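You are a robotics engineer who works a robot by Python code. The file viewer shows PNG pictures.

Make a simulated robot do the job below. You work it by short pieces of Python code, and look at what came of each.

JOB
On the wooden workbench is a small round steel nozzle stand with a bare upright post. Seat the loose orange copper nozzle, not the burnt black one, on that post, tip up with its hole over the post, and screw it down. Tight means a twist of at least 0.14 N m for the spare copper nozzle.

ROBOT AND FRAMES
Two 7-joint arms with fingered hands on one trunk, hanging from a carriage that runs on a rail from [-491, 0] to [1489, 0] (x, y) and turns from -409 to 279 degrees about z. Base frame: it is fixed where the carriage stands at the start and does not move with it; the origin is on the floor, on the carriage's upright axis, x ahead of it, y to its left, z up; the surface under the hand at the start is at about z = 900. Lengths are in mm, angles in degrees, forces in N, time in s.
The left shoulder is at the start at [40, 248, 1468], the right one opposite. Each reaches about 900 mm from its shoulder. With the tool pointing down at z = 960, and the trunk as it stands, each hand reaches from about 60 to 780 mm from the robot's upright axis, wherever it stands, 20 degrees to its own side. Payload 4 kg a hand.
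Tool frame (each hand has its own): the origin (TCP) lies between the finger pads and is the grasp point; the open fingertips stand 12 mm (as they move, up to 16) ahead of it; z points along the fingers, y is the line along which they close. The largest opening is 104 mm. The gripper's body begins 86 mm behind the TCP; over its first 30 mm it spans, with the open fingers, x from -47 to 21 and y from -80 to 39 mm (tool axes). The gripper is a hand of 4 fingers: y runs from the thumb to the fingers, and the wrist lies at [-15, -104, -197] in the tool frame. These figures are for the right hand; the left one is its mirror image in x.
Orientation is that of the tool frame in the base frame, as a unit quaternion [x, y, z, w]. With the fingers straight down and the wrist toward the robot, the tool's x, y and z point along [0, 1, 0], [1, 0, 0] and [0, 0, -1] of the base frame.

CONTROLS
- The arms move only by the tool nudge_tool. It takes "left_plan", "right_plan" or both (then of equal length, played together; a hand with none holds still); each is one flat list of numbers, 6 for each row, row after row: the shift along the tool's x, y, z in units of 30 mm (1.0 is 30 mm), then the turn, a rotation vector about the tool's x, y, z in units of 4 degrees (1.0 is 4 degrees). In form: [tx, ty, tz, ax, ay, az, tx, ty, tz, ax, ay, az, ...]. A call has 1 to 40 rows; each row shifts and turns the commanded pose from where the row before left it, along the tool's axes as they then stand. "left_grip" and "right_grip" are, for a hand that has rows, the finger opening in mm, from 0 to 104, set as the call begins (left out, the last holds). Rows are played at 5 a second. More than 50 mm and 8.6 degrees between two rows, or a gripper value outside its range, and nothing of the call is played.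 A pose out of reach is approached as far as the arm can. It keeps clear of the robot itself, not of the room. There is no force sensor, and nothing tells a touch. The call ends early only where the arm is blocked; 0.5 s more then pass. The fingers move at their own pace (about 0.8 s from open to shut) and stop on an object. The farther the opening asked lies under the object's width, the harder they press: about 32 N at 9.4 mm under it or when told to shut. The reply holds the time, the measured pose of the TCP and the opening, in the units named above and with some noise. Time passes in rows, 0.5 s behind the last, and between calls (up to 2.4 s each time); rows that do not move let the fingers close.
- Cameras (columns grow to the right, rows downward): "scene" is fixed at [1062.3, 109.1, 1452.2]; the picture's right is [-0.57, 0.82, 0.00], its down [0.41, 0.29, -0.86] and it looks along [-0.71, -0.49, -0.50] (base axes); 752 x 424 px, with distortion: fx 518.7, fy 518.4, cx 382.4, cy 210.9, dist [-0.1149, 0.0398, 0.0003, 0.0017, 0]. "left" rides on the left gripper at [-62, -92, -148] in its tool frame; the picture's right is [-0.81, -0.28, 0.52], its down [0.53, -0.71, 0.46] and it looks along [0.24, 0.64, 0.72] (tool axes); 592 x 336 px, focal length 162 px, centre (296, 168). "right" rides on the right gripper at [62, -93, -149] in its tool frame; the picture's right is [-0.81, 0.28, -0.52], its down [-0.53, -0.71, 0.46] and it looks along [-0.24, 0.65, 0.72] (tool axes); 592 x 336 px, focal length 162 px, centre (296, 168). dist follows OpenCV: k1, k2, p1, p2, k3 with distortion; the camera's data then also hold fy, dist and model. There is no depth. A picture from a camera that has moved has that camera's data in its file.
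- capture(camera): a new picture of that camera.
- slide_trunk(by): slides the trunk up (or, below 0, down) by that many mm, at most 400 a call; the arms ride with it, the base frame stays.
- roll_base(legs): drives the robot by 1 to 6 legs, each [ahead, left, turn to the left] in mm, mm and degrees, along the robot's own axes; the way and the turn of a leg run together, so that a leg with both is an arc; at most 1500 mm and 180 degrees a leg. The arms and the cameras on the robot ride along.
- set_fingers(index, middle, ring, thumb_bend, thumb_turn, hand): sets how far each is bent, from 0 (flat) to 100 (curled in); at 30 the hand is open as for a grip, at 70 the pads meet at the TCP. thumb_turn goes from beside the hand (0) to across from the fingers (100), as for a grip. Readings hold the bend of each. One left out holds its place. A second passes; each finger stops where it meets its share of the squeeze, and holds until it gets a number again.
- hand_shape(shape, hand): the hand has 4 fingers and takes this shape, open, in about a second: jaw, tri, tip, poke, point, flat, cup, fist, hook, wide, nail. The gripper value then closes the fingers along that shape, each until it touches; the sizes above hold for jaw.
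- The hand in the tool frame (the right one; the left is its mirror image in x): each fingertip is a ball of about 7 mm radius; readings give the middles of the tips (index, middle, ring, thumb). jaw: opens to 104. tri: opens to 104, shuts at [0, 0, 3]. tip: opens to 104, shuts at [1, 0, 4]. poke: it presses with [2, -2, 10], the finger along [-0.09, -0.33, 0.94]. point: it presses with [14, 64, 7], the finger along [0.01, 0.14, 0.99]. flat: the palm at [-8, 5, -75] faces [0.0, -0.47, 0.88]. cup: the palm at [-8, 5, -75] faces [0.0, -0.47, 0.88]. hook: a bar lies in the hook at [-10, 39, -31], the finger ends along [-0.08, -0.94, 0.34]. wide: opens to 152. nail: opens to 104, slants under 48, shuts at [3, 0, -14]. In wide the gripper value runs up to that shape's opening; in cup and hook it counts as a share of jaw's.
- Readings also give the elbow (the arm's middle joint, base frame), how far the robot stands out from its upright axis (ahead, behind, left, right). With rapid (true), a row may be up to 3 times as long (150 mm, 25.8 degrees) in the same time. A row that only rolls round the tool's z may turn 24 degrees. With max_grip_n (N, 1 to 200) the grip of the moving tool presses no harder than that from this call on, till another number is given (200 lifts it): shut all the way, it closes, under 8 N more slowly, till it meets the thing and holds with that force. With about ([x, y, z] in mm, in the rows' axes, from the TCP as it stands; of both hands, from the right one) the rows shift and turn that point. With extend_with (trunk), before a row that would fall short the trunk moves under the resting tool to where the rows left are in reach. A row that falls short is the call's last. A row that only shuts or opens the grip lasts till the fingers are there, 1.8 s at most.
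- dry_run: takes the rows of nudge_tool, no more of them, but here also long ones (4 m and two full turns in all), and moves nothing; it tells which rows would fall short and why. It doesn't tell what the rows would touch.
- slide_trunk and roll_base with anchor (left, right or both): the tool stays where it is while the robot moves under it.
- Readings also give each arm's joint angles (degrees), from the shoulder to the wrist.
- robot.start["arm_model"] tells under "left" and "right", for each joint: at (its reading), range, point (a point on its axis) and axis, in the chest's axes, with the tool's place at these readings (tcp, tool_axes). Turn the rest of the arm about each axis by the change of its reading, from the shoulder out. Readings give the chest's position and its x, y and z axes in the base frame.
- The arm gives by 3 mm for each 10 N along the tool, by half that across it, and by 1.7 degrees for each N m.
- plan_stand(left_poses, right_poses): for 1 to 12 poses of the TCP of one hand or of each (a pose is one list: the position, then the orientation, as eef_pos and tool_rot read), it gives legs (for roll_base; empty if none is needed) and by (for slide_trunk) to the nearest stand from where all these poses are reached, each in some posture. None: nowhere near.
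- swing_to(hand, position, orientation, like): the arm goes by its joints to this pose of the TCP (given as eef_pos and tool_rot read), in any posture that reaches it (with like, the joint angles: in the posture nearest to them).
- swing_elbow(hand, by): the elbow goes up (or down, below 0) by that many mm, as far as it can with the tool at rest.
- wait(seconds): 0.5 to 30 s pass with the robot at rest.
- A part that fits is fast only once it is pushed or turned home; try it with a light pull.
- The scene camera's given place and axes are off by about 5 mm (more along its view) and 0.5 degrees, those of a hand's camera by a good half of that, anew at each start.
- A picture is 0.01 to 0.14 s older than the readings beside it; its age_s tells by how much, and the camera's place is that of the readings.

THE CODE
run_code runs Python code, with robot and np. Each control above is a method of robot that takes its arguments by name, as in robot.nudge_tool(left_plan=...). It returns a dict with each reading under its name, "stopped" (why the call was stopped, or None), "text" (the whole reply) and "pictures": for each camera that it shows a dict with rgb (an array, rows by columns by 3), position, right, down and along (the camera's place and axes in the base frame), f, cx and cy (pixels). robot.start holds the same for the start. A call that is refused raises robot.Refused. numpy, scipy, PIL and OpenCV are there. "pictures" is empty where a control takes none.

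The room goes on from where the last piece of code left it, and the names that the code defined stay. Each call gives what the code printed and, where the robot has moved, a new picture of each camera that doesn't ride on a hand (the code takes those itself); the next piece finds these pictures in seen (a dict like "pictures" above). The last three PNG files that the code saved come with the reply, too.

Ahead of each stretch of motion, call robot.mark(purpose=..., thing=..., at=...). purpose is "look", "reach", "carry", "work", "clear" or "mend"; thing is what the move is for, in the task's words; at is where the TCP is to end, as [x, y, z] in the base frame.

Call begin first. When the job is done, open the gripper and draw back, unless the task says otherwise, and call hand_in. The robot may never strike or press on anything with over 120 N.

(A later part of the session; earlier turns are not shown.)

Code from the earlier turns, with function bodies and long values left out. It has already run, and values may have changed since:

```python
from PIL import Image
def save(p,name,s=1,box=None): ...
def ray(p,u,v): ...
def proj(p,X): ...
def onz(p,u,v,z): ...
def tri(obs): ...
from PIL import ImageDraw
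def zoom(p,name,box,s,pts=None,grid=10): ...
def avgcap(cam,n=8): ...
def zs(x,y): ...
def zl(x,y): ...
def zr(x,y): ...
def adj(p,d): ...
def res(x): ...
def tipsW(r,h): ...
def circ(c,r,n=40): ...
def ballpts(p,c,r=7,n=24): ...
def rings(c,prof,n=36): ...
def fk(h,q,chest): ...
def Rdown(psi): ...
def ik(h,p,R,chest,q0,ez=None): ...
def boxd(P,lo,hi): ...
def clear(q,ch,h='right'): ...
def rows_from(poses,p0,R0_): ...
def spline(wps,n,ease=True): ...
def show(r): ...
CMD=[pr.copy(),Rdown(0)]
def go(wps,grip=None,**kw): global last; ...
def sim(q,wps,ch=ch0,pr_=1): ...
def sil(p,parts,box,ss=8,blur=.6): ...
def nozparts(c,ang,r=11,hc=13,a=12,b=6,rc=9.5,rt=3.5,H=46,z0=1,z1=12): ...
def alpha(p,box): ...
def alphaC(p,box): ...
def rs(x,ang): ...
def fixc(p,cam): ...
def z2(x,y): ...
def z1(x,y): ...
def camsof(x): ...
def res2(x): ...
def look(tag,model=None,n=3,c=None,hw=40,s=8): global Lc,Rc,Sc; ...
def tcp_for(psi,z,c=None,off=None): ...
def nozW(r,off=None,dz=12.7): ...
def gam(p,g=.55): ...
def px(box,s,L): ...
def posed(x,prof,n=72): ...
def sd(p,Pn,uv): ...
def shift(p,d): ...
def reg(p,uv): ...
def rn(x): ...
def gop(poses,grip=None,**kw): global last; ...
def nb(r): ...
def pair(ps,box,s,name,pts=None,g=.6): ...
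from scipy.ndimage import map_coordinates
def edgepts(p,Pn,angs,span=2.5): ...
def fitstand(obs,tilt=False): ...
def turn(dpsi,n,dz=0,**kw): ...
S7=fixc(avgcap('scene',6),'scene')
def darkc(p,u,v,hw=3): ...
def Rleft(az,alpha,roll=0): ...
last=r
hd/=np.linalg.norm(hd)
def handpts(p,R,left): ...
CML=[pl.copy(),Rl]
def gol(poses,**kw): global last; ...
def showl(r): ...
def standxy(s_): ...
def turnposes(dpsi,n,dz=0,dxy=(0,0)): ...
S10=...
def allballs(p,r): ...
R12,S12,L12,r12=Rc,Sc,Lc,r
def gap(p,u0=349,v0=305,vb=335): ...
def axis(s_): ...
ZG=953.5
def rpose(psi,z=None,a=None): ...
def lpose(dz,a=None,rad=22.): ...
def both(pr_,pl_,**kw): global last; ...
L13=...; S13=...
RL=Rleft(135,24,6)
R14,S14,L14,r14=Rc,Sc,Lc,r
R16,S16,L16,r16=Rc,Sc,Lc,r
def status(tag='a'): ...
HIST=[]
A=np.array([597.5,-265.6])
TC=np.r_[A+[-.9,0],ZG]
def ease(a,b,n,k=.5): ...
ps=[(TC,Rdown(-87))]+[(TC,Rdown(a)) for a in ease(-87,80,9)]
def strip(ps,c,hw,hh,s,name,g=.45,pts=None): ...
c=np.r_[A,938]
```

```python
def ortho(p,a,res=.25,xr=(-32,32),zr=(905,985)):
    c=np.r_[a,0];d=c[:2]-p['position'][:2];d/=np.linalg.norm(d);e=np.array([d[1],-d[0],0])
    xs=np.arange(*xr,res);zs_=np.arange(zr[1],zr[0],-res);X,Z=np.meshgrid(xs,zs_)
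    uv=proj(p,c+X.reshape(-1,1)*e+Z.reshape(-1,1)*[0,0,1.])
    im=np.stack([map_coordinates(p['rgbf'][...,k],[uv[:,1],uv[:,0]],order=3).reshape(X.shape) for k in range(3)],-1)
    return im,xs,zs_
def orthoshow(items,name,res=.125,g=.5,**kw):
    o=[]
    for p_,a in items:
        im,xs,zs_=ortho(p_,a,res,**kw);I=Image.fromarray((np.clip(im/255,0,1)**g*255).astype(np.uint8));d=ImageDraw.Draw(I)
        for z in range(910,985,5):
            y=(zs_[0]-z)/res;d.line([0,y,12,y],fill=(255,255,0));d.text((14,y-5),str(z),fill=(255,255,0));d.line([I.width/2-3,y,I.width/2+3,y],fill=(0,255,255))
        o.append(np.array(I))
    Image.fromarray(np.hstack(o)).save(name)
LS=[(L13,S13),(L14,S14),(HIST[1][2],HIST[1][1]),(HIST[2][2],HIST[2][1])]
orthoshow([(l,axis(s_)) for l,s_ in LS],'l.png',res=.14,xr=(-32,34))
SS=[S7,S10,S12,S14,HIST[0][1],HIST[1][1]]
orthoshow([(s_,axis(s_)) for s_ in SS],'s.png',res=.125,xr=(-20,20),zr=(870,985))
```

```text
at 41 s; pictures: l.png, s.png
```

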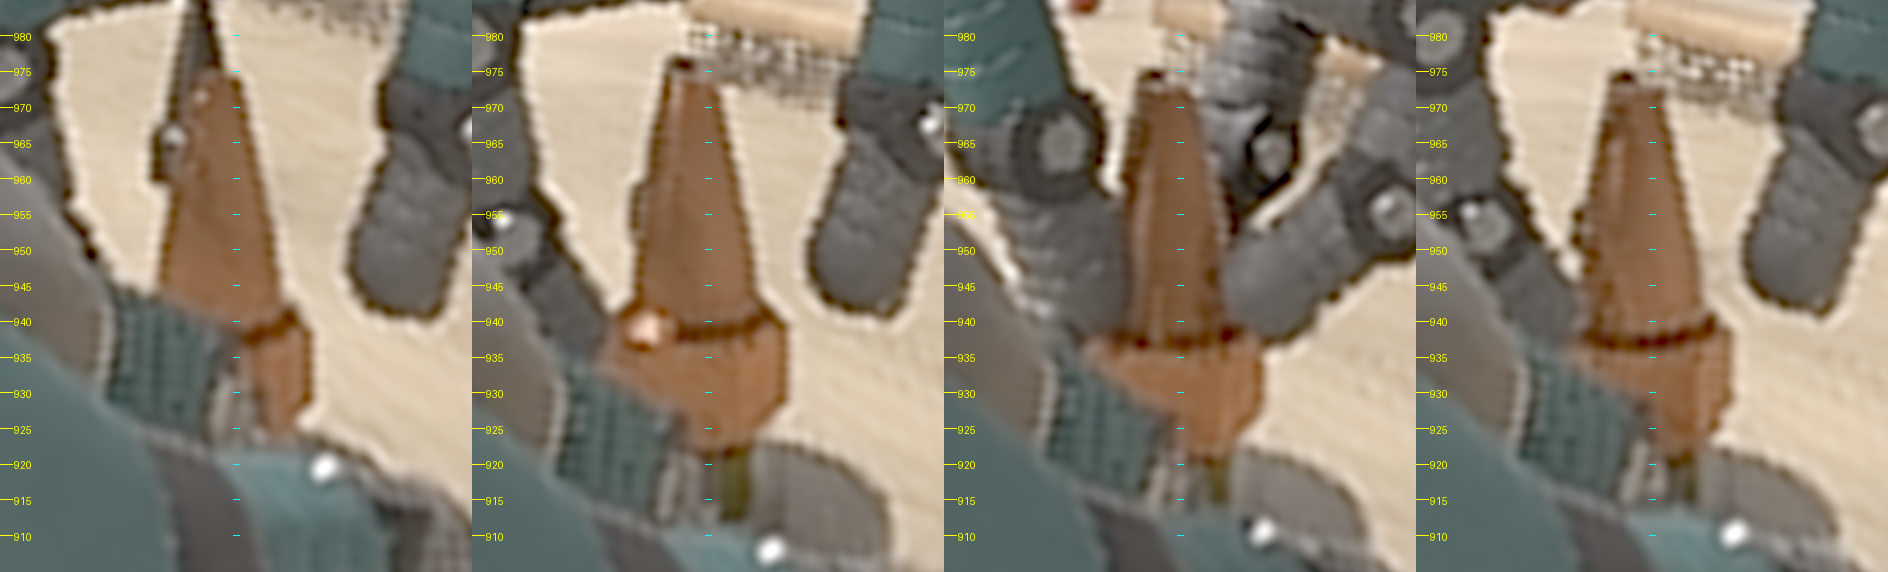

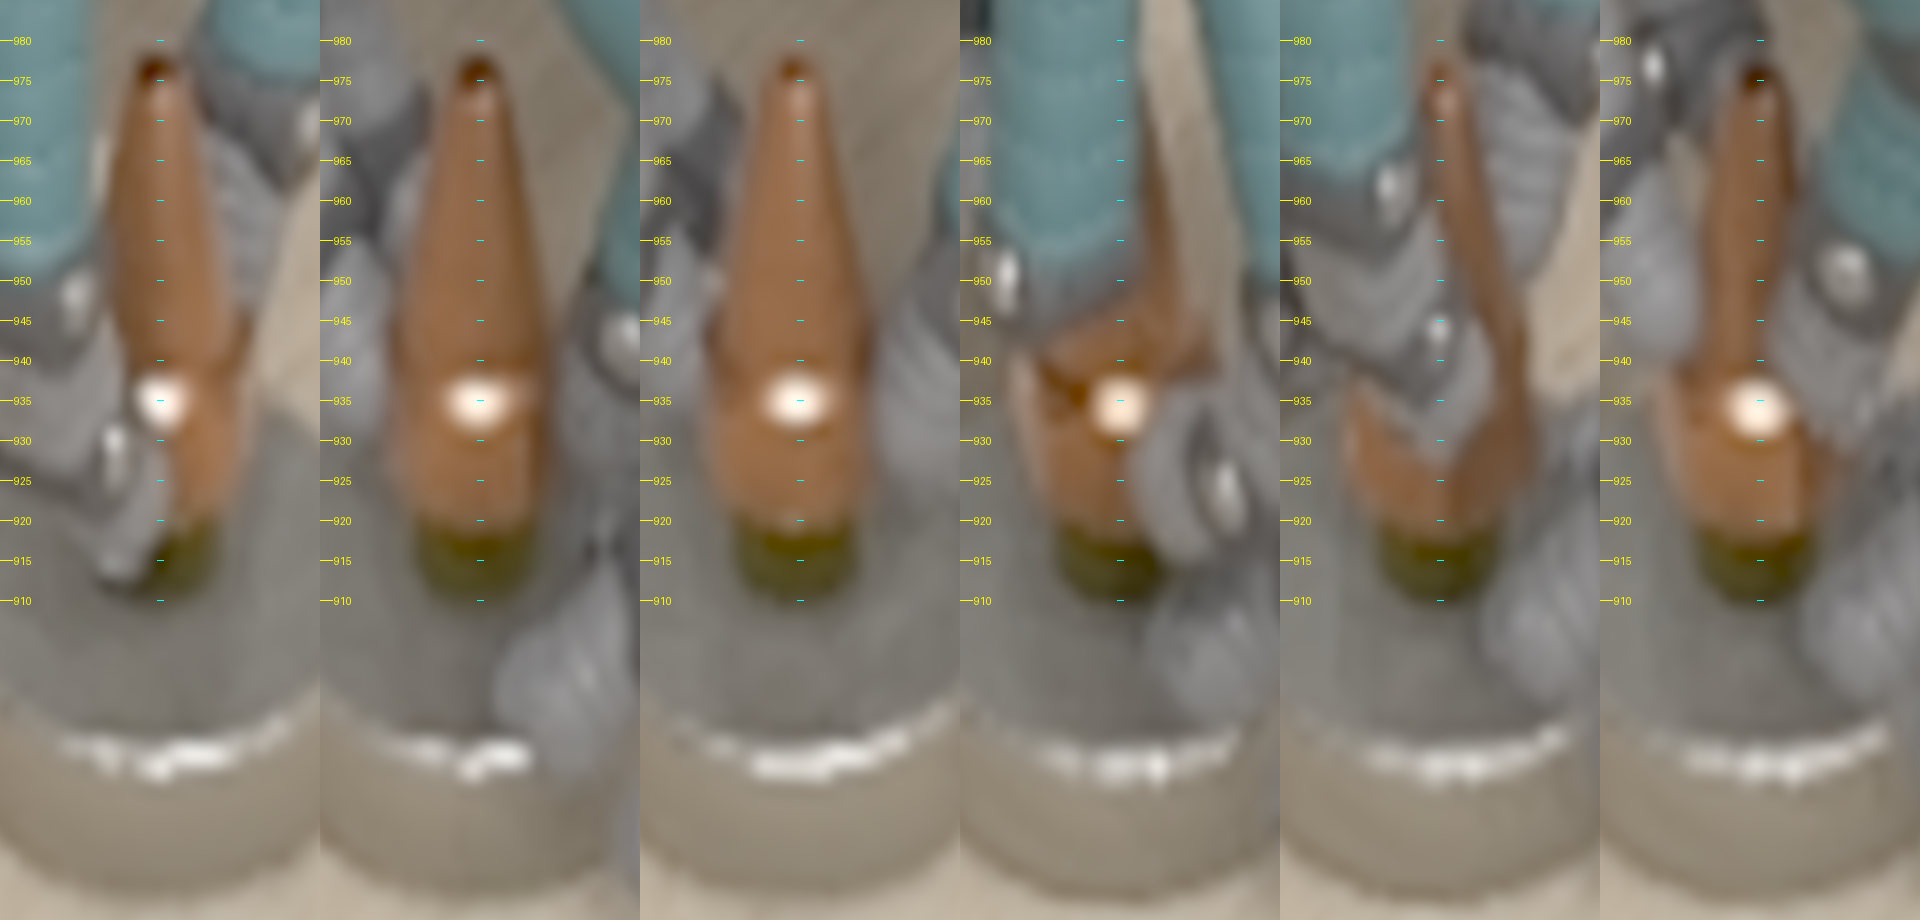

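```python
def stroke(a0=80,a1=-70,n=11,**kw):
    robot.mark(purpose='work',thing='copper nozzle',at=[float(x) for x in TC])
    return gop([(TC,Rdown(a0))]*3+[(TC,Rdown(a)) for a in ease(a0,a1,n)],grip=0,**kw)
def back(a0=-70,a1=80,n=8):
    robot.mark(purpose='reach',thing='copper nozzle',at=[float(x) for x in TC])
    return gop([(TC,Rdown(a0+2))]+[(TC,Rdown(a)) for a in ease(a0+2,a1,n,.4)],grip=26)
stroke();status()
SS=[S12,HIST[1][1],Sc]
orthoshow([(s_,axis(s_)) for s_ in SS],'s.png',res=.125,xr=(-24,24),zr=(870,985))
```

```text
t 44.8 None psi -69.9 R err [ 1.9 -0.4  1.2] tips [[8.7, 9.8, 3.9], [-9.4, 13.3, 4.1], [-1.3, -12.5, 2.9]] 9.5
L err [ 3.3 -4.2  6.8] tips [ 578.6  -250.85  923.61  602.69 -243.71  922.04] rad [23.98 22.5 ] [[-12.0, 96.6, -24.9], [9.8, 108.1, -19.8]]
axis [ 597.63 -266.22] gap [347.85 308.26 338.54  30.29] tip [346.32 286.48]
at 45 s; pictures: scene, a.png, s.png
```

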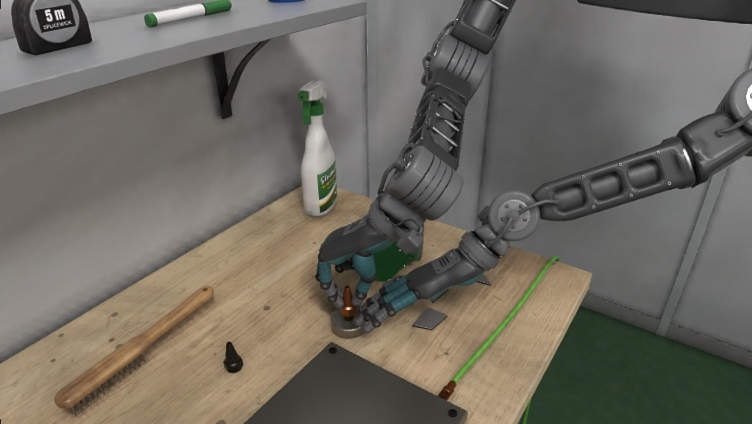

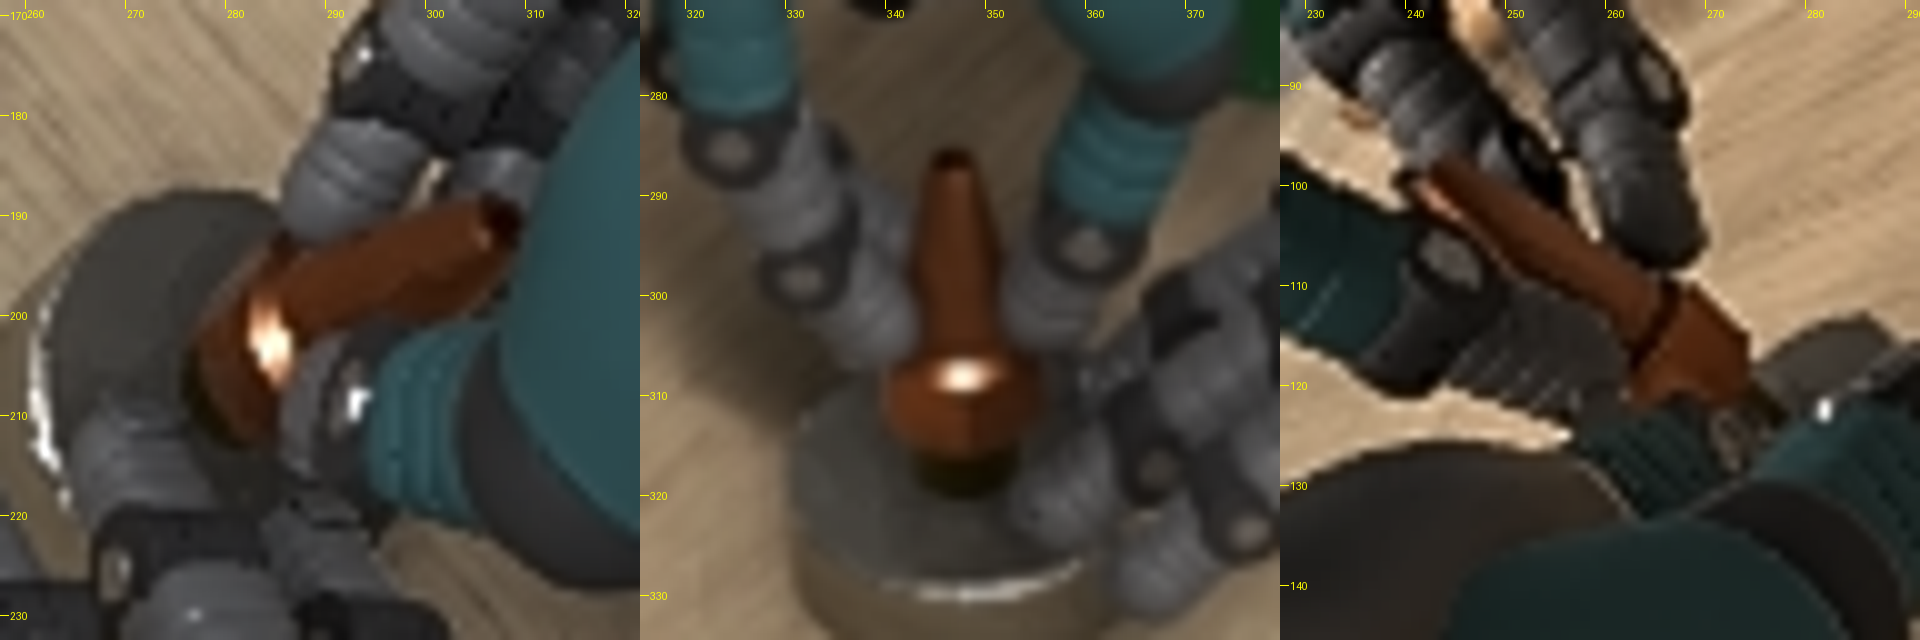

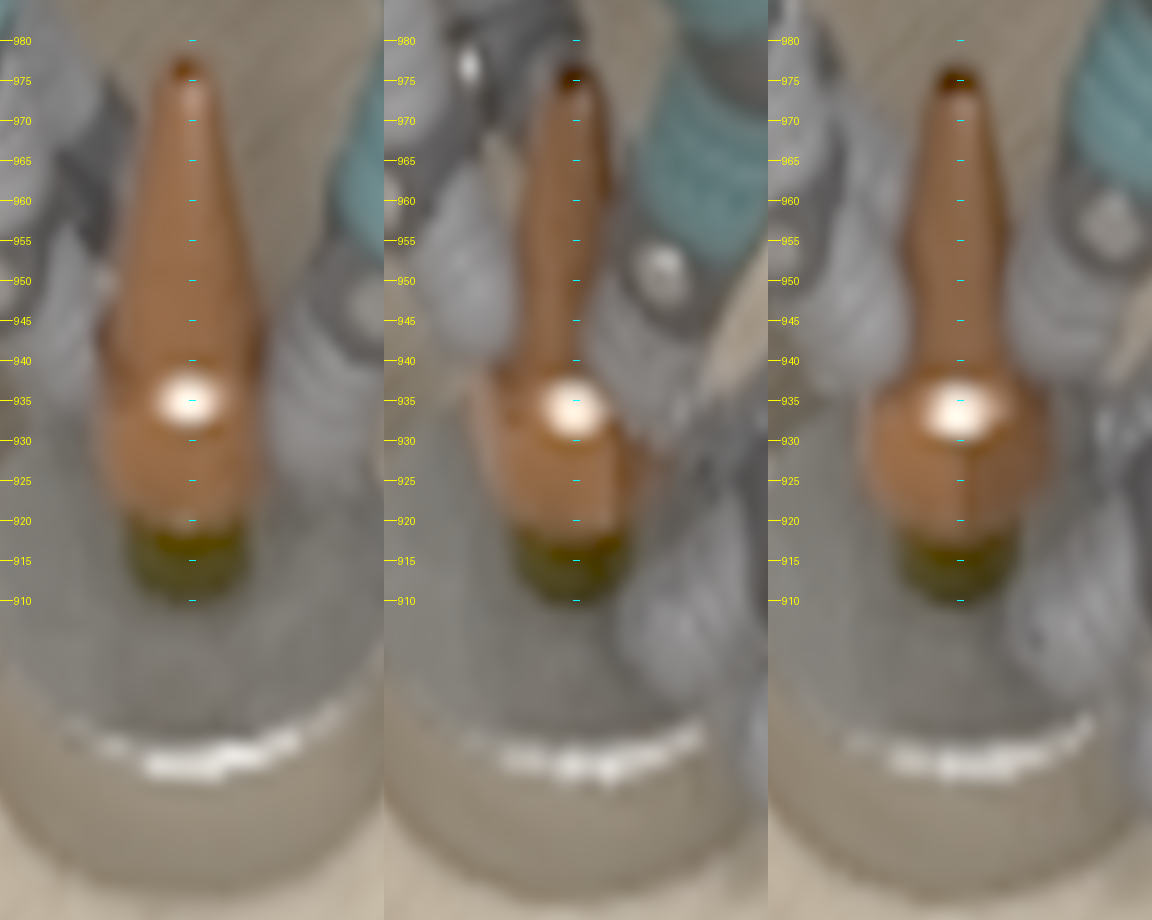

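```python
ENDS=[HIST[1][1],Sc]
def cycle(**kw):
    back();print('back',last['right_fingertips'],last['stopped'])
    stroke(**kw);status();ENDS.append(Sc)
    orthoshow([(s_,axis(s_)) for s_ in ENDS[-5:]],'s.png',res=.125,xr=(-22,22),zr=(895,985))
cycle()
```

```text
back [[8.5, 19.9, 4.5], [-8.1, 20.4, 3.6], [-25.0, -7.1, -55.6], [0.5, -21.6, 3.0]] None
t 51.7 None psi -69.4 R err [0.9 1.8 0.7] tips [[9.1, 8.3, 2.8], [-8.3, 14.1, 2.8], [-6.0, -12.2, 1.3]] 9.4
L err [ 4.7 -4.8  7.7] tips [ 580.83 -251.36  923.96  604.47 -241.79  922.17] rad [21.93 24.81] [[-11.9, 96.9, -24.6], [11.2, 106.5, -19.3]]
axis [ 595.09 -265.72] gap [349.14 307.47 337.69  30.22] tip [347.97 285.56]
at 52 s; pictures: scene, a.png, s.png
```

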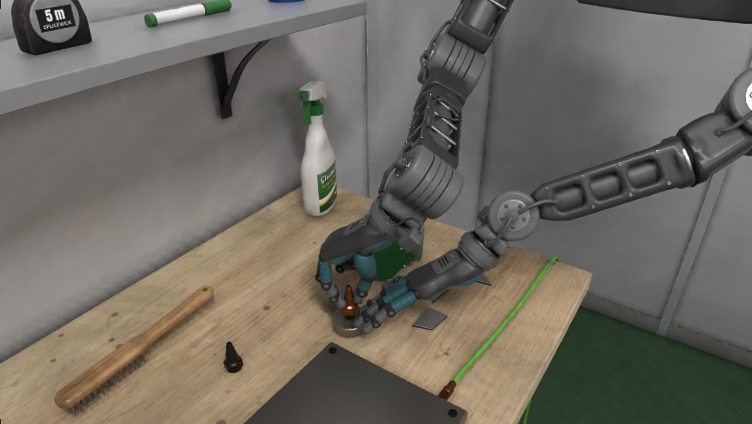

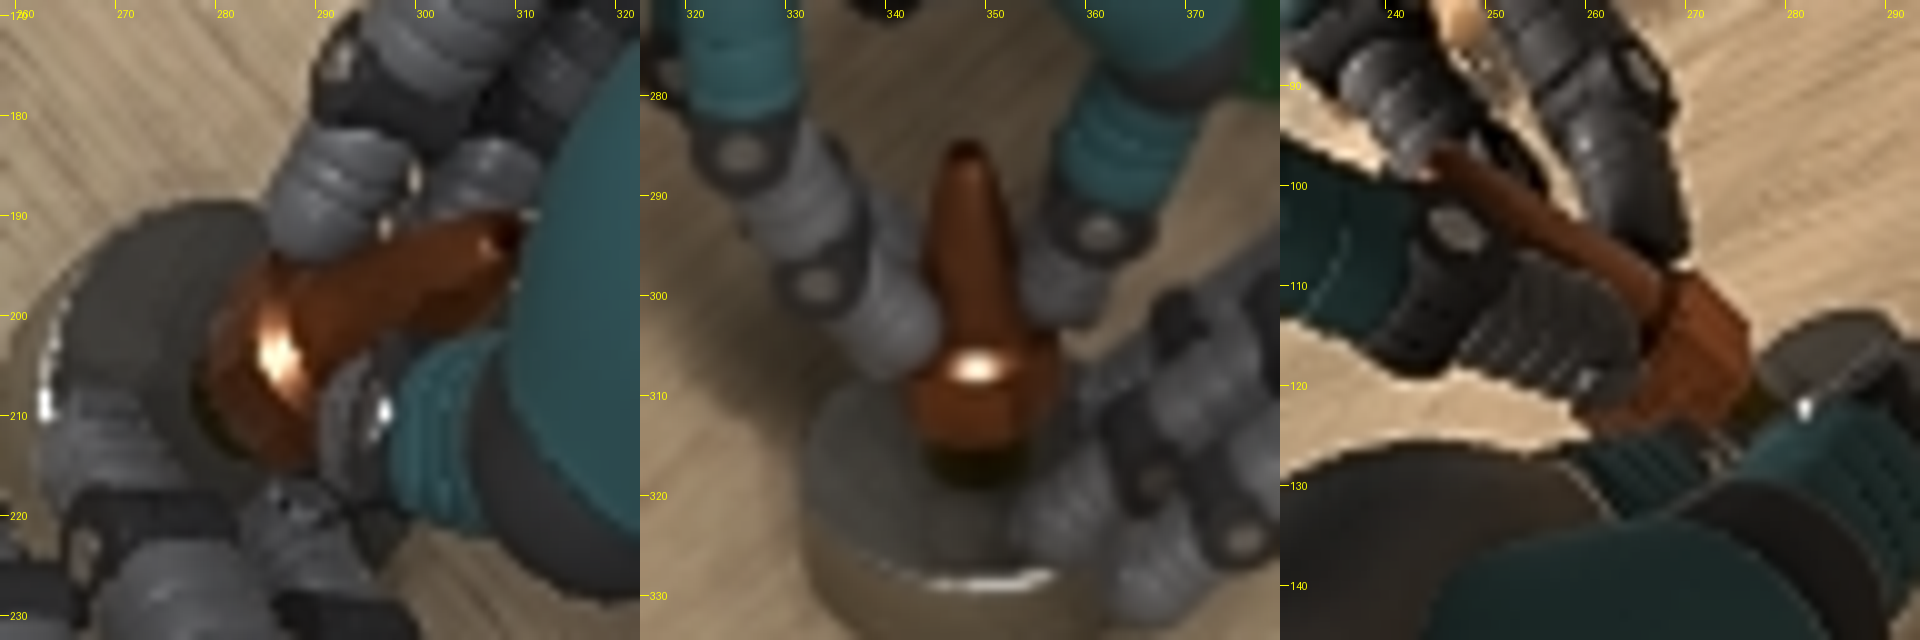

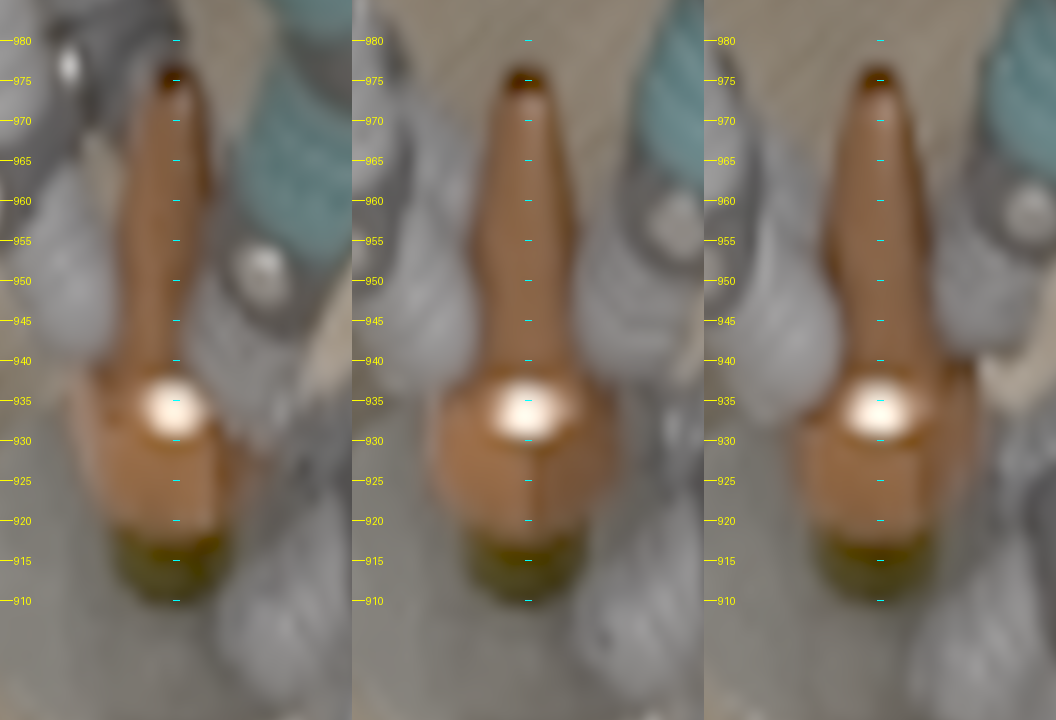

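```python
A=axis(Sc)
p0=CML[0].copy();dl=np.array([-1.2,-1.2,-2.])-hd*1.2
pl_=[(p0+dl*t,RL) for t in (.4,.8,1,1,1,1,1,1)]
pr_=[(TC+[0,0,-3*t],Rdown(a)) for t,a in ((.4,-70),(.8,-70),(1,-70),(1,-73),(1,-78),(1,-83),(1,-88),(1,-92))]
d=robot.dry_run(right_plan=rows_from(pr_,*CMD),left_plan=rows_from(pl_,*CML));print(d['text'][:60])
if 'every row' in d['text']:
    robot.mark(purpose='work',thing='copper nozzle',at=[float(x) for x in pr_[-1][0]])
    both(pr_,pl_,right_grip=0,max_grip_n=34);status();ENDS.append(Sc)
    orthoshow([(s_,axis(s_)) for s_ in ENDS[-4:]],'s.png',res=.11,xr=(-22,22),zr=(895,985))
```

```text
every row is in reach
left fingertips at the last pose, as n
t 53.9 None psi -91.6 R err [4.2 0.9 3.5] tips [[6.8, -0.9, -1.0], [-9.0, 14.7, 4.0], [-11.8, -8.3, 0.0]] 8.3
L err [ 7.15 -5.65  9.3 ] tips [ 581.37 -250.25  923.75  603.79 -242.62  923.45] rad [20.67 24.68] [[-10.5, 95.6, -23.8], [10.5, 105.9, -20.1]]
axis [ 594.53 -266.77] gap [348.97 306.77 337.17  30.4 ] tip [347.36 285.49]
at 54 s; pictures: scene, a.png, s.png
```

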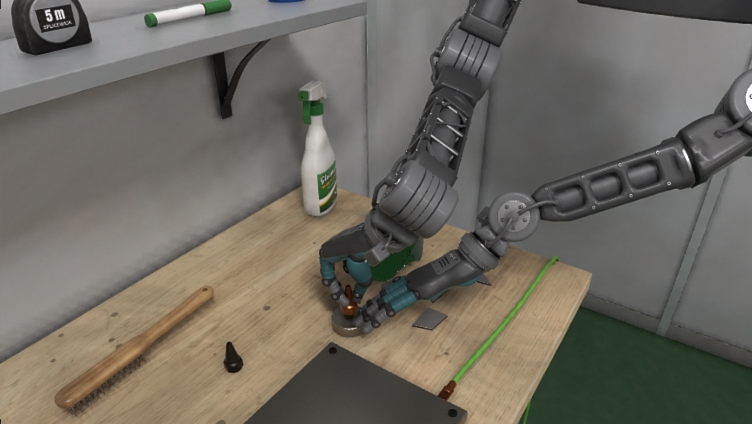

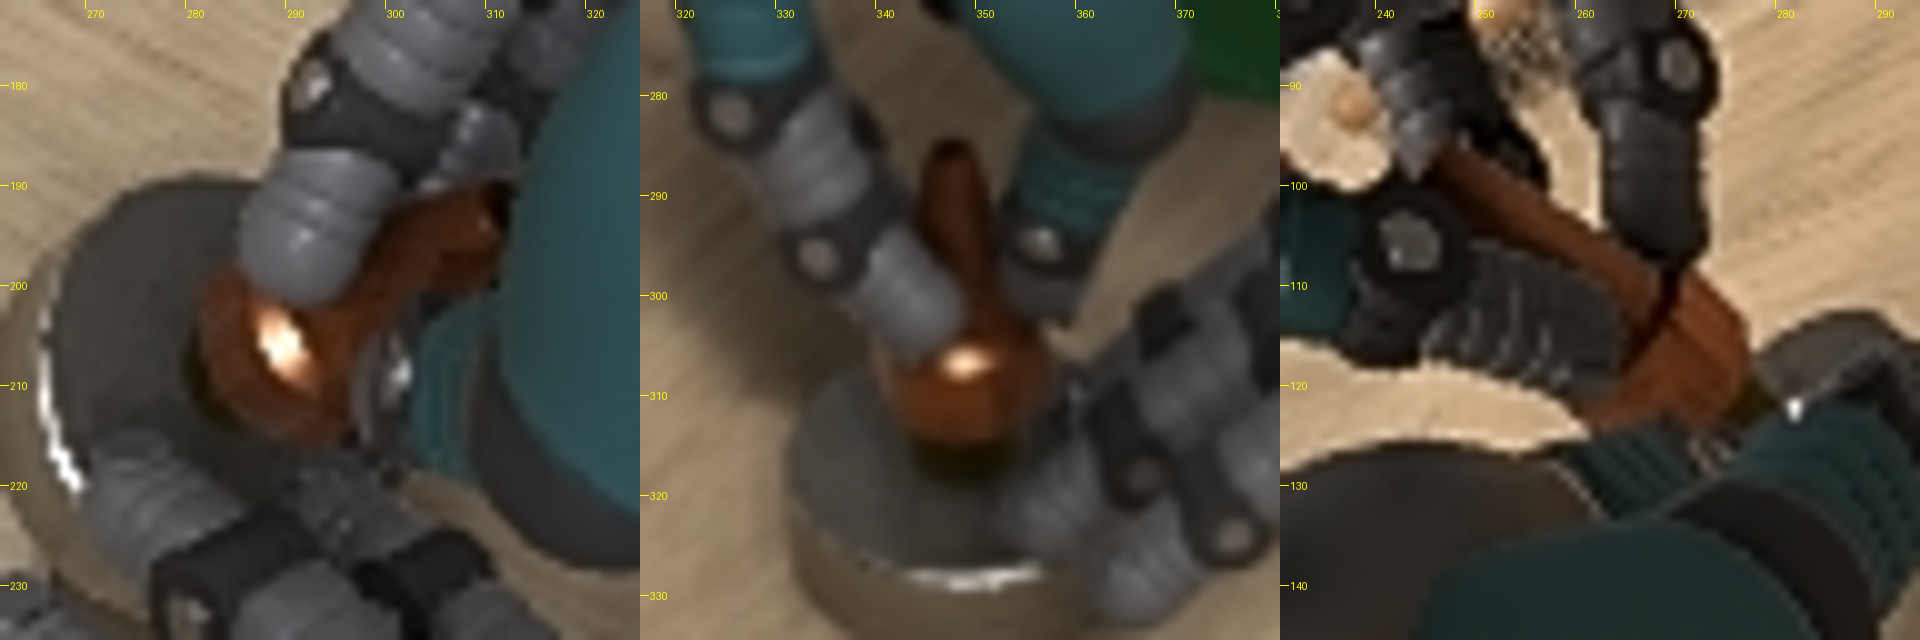

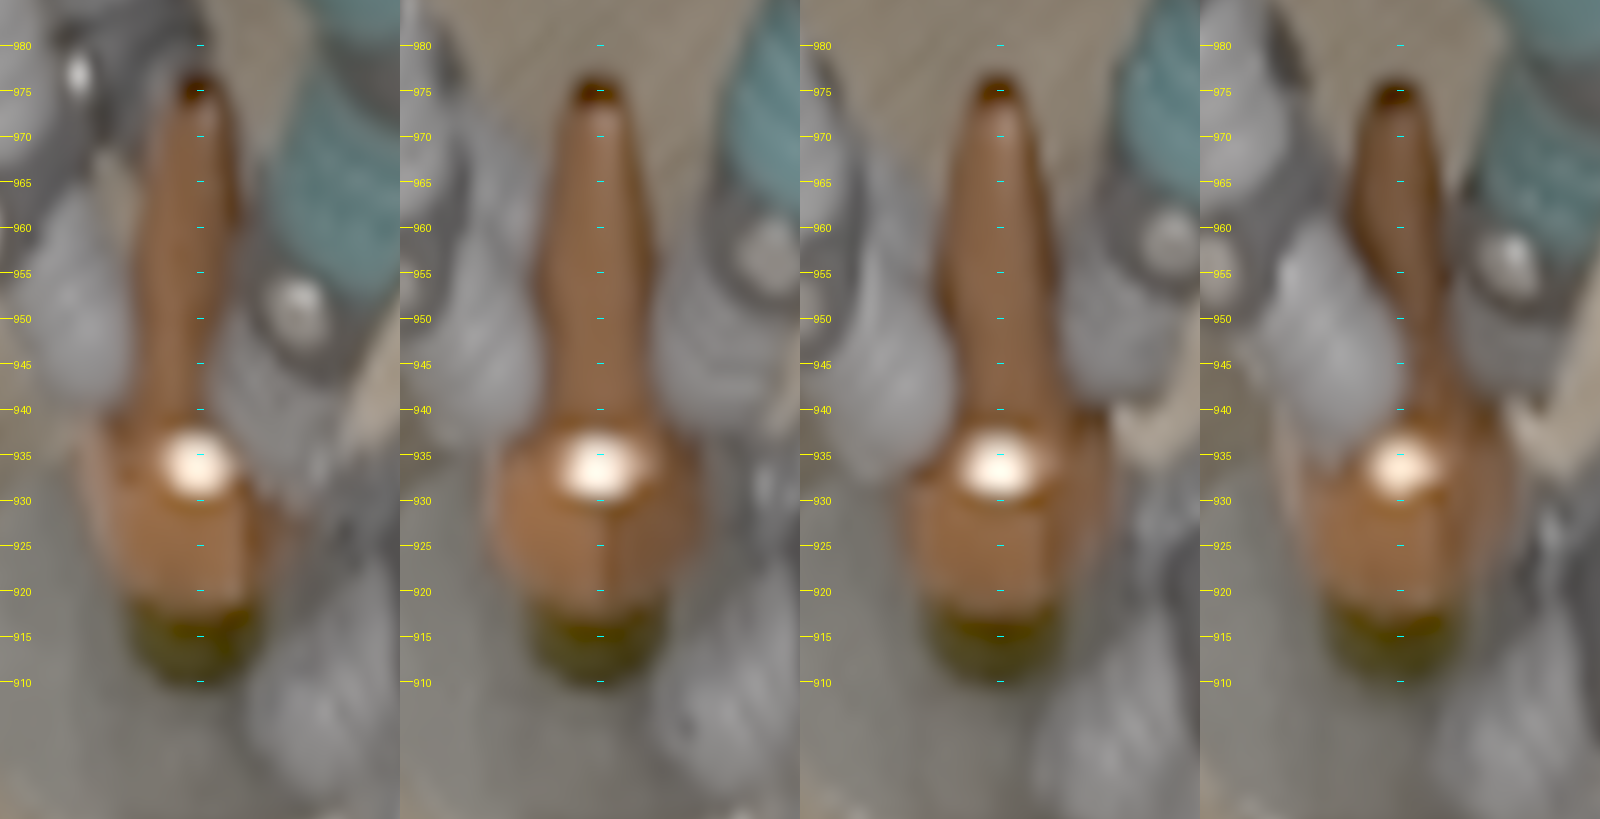

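```python
A=axis(Sc);print(A)
T0=CMD[0].copy();TH=np.r_[A+[.8,-.5],942.3];TU=np.r_[TH[:2],954.]
ps=[(T0+[0,0,2.5],Rdown(-90)),(TU,Rdown(-83))]+[(TU,Rdown(a)) for a in (-65,-43,-21,-4)]+[(TU+(TH-TU)*t,Rdown(a)) for t,a in ((.15,4),(.45,12),(.8,18),(1,20))]
d=robot.dry_run(right_plan=rows_from(ps,*CMD));print(d['text'][:60])
robot.mark(purpose='reach',thing='copper nozzle',at=[float(x) for x in TH])
gop(ps,grip=31);status();ENDS.append(Sc)
print(tipsW(last,'right'))
orthoshow([(s_,axis(s_)) for s_ in ENDS[-3:]],'s.png',res=.11,xr=(-28,28),zr=(895,985))
```

```text
[ 594.53 -266.77]
every row is in reach
right fingertips at the last pose, as 
t 57.4 None psi 19.7 R err [-0.33 -0.93 -1.3 ] tips [[8.3, 21.7, 4.4], [-7.2, 22.4, 3.7], [0.2, -24.8, 2.5]] 31.8
L err [ 5.15 -6.15  7.6 ] tips [ 578.36 -252.61  923.12  601.7  -243.08  921.63] rad [21.5  24.75] [[-12.2, 96.4, -24.8], [10.7, 105.8, -19.8]]
axis [ 593.71 -267.39] gap [350.86 306.86 336.76  29.9 ] tip [348.01 287.99]
[[ 612.66 -253.07  936.72]
 [ 618.54 -267.43  937.47]
 [ 596.02 -294.13  997.31]
 [ 571.6  -276.37  938.33]]
at 57 s; pictures: scene, a.png, s.png
```

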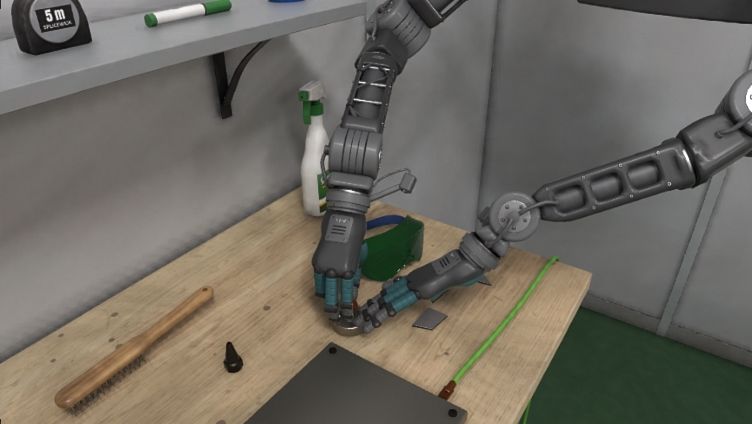

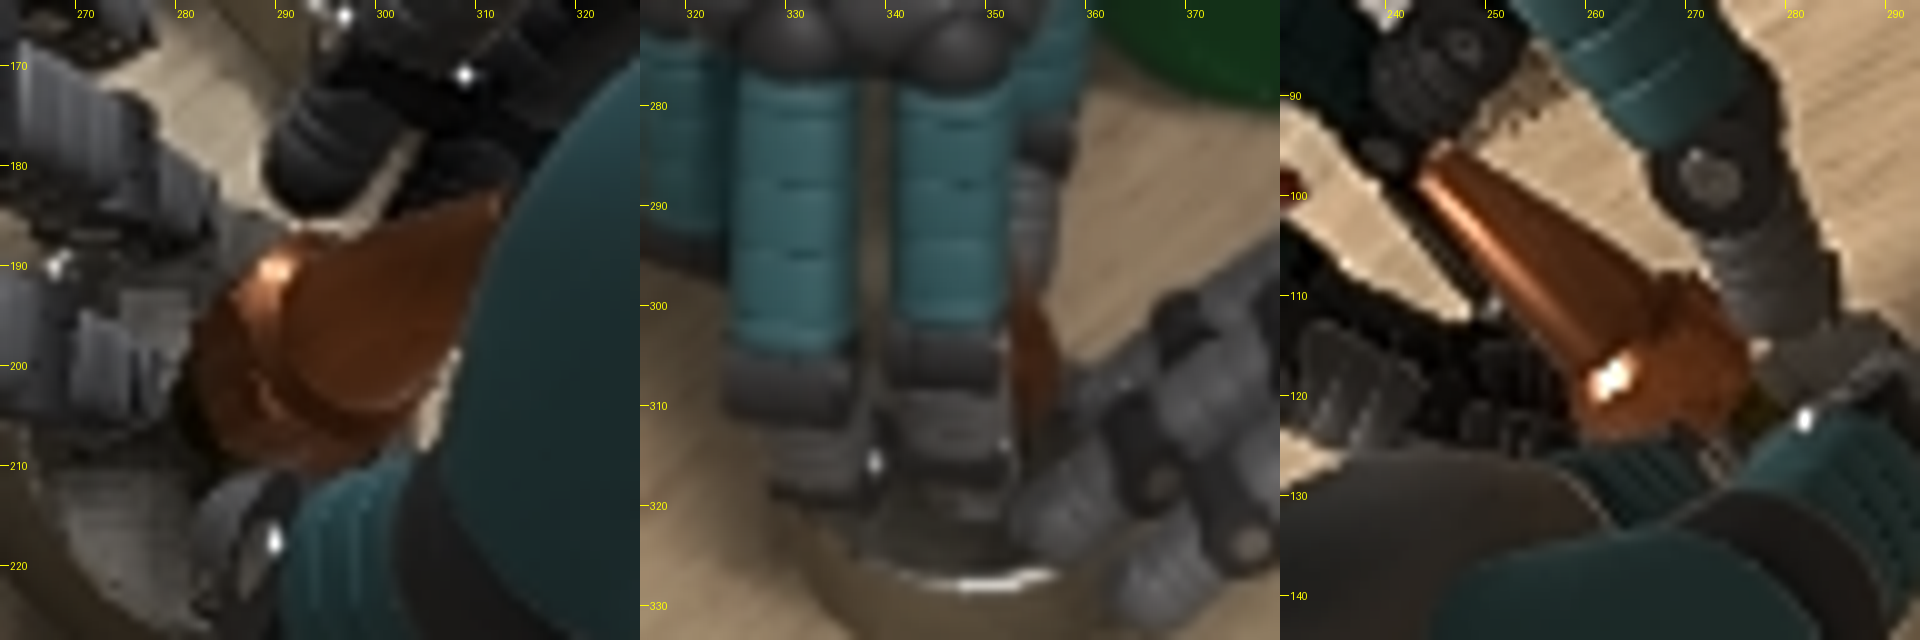

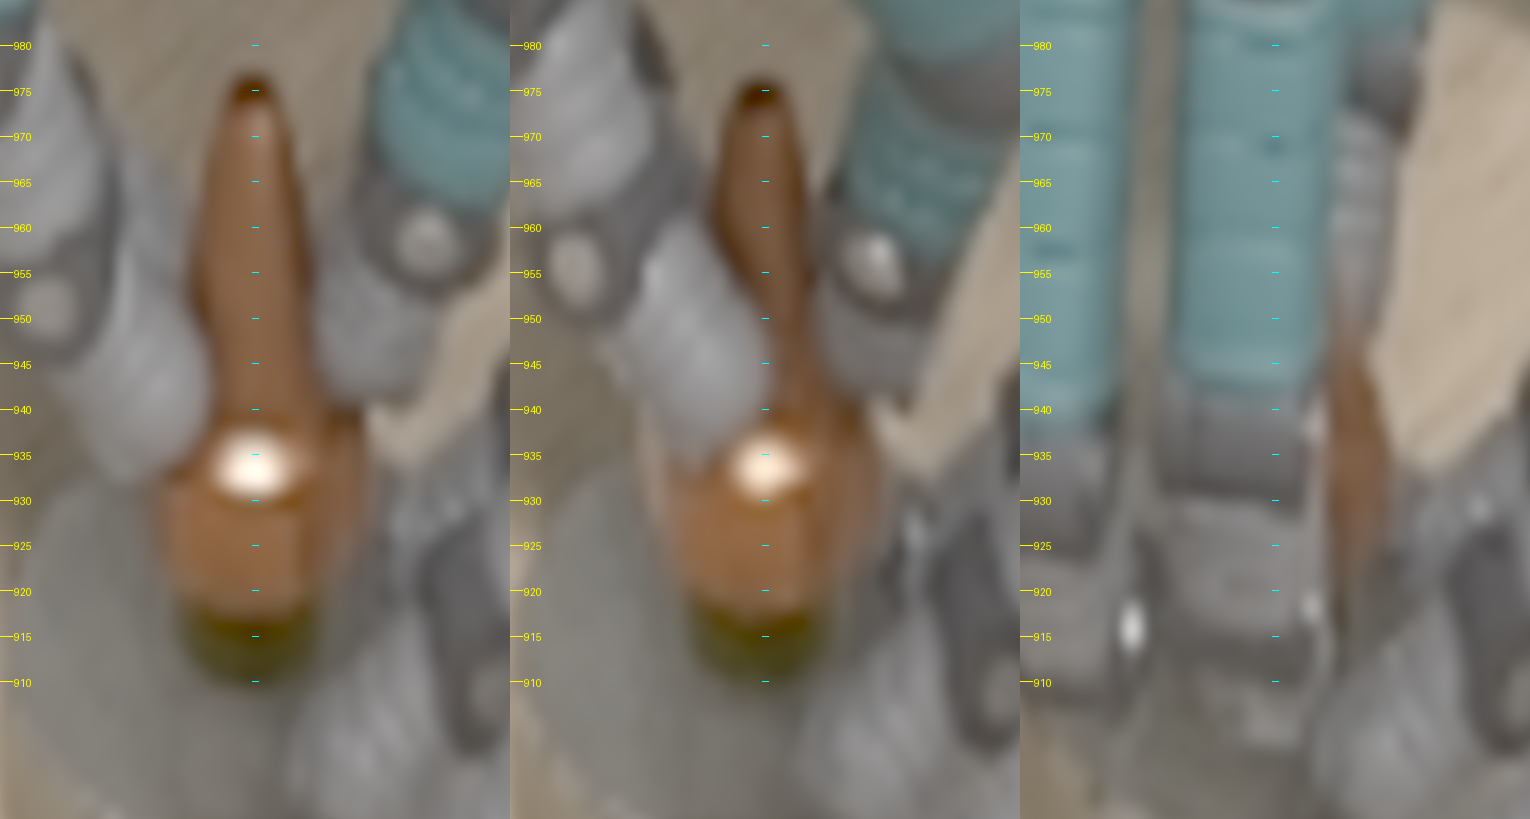

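```python
A=axis(Sc);RB,SB,LB,rB=Rc,Sc,Lc,last
TH=np.r_[A+[.9,.2],943.3]
p0=CML[0].copy();dl=np.array([-2.2,-1.,0])
angs=[20,20,20,20,16,8,-1,-10,-18,-22]
pr_=[(TH,Rdown(a)) for a in angs]
pl_=[(p0+dl*(20-a)/42,RL) for a in angs]
robot.mark(purpose='work',thing='copper nozzle',at=[float(x) for x in TH])
both(pr_,pl_,right_grip=0,max_grip_n=27);status()
def azs(r,a):
    T=np.vstack([tipsW(r,'right')[[0,1,3]],tipsW(r,'left')[:2]]);d=T[:,:2]-a
    print('az',np.degrees(np.arctan2(d[:,1],d[:,0])),'rad',np.linalg.norm(d,axis=1),'z',T[:,2])
azs(rB,A);azs(last,axis(Sc))
orthoshow([(ENDS[-2],axis(ENDS[-2])),(Sc,axis(Sc)),(HIST[-3][2],axis(ENDS[-2])),(LB,A),(Lc,axis(Sc))],'s.png',res=.12,xr=(-22,22),zr=(900,985))
```

```text
t 59.9 None psi -22.2 R err [-2.01 -2.61  0.1 ] tips [[9.0, 15.7, 4.8], [-9.7, -2.0, -3.1], [-3.4, -12.3, 0.8]] 12.3
L err [ 4.95 -4.25  7.8 ] tips [ 575.39 -252.09  925.62  601.25 -241.6   922.84] rad [23.87 26.88] [[-12.8, 96.4, -27.6], [12.4, 106.8, -21.0]]
axis [ 595.78 -266.93] gap [348.94 308.28 337.67  29.39] tip [352.48 286.97]
az [  37.07   -0.08 -157.9   136.07   71.82] rad [23.76 24.83 23.86 21.31 25.6 ] z [936.72 937.47 938.33 923.12 921.63]
az [  -1.85 -128.08 -175.02  143.96   77.81] rad [14.76 14.09 15.91 25.21 25.92] z [938.58 946.53 942.6  925.62 922.84]
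at 61 s; pictures: scene, a.png, s.png
```

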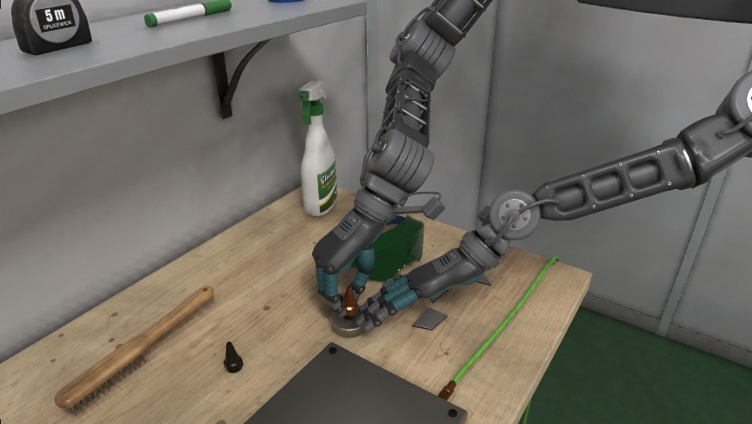

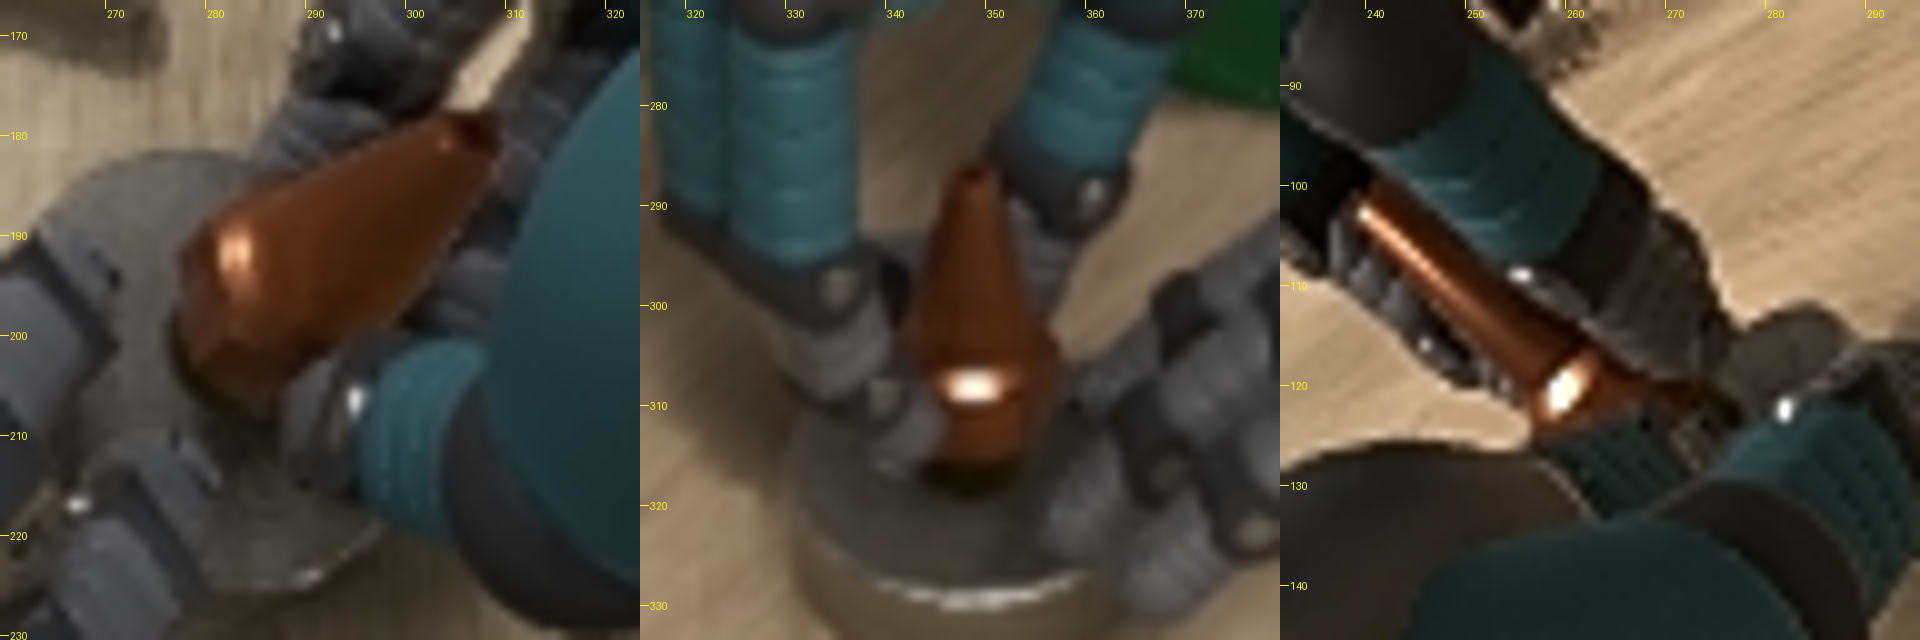

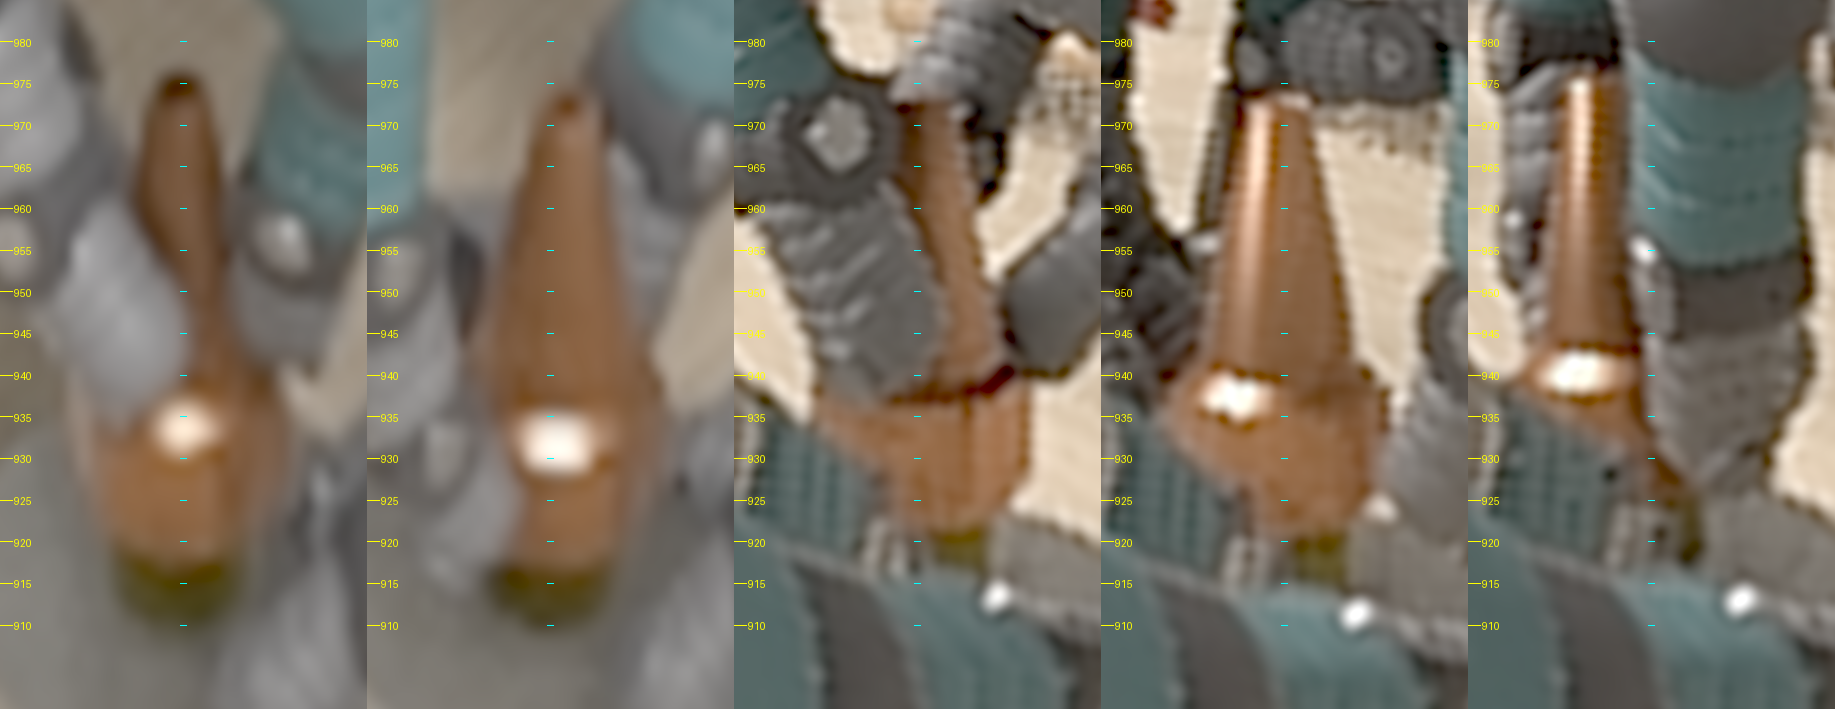

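```python
p0=CML[0].copy();dl=np.array([2.2,-3.2,1.0])
robot.mark(purpose='mend',thing='nozzle stand',at=[float(x) for x in p0+dl])
r=gol([(p0+dl*t,RL) for t in (.5,1)]);showl(r)
A=np.array([594.8,-267.2])
NB=np.array([-3.5,-.3,0]);ZG=942.8
ps=[rpose(a) for a in (-21,-13,-5,3,11,18,22)]
p0=CMD[0].copy();ps=[(p0+(p_-p0)*min(1,(i+1)/3),R_) for i,(p_,R_) in enumerate(ps)]
robot.mark(purpose='mend',thing='copper nozzle',at=[float(x) for x in ps[-1][0]])
gop(ps,grip=34);status();azs(last,axis(Sc));print(CMD[0])
RC,SC_,LC,rC=Rc,Sc,Lc,last
```

```text
stopped None
time 61.8
left_eef_pos [523.7, -177.8, 890.6]
left_bend [1.0, 2.0, 0.0, 71.0, 0.0]
left_fingertips [[-11.7, 94.1, -23.7], [10.7, 104.3, -18.4], [33.1, 97.6, -24.0], [-40.5, 56.0, -47.0]]
right_eef_pos [592.4, -269.7, 942.4]
right_fingertips [[10.2, 14.7, 4.4], [-10.3, -3.4, -1.3], [-26.5, -3.8, -65.8], [-2.6, -12.5, 2.1]]
cmd [ 518.25 -174.25  881.9 ] tips [[ 577.92 -251.59  924.8 ]
 [ 601.45 -242.78  923.21]] radius [23.49 22.29]
t 63.6 None psi 21.8 R err [-0.37  0.54  0.8 ] tips [[8.0, 24.5, 3.8], [-7.7, 27.1, 4.3], [0.0, -24.7, 2.6]] 33.1
L err [ 5.75 -3.15  7.4 ] tips [ 578.95 -253.17  924.65  602.94 -246.39  922.22] rad [21.17 22.35] [[-12.5, 95.8, -26.0], [8.7, 107.7, -20.0]]
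axis [ 598.5  -264.54] gap [350.66 310.47 340.72  30.25] tip [343.58 288.45]
az [  50.39   10.22 -164.23  149.8    76.25] rad [23.04 23.3  29.13 22.61 18.69] z [939.8  939.3  941.   924.65 922.22]
[ 593.77 -263.84  942.8 ]
at 64 s; pictures: scene, a.png
```

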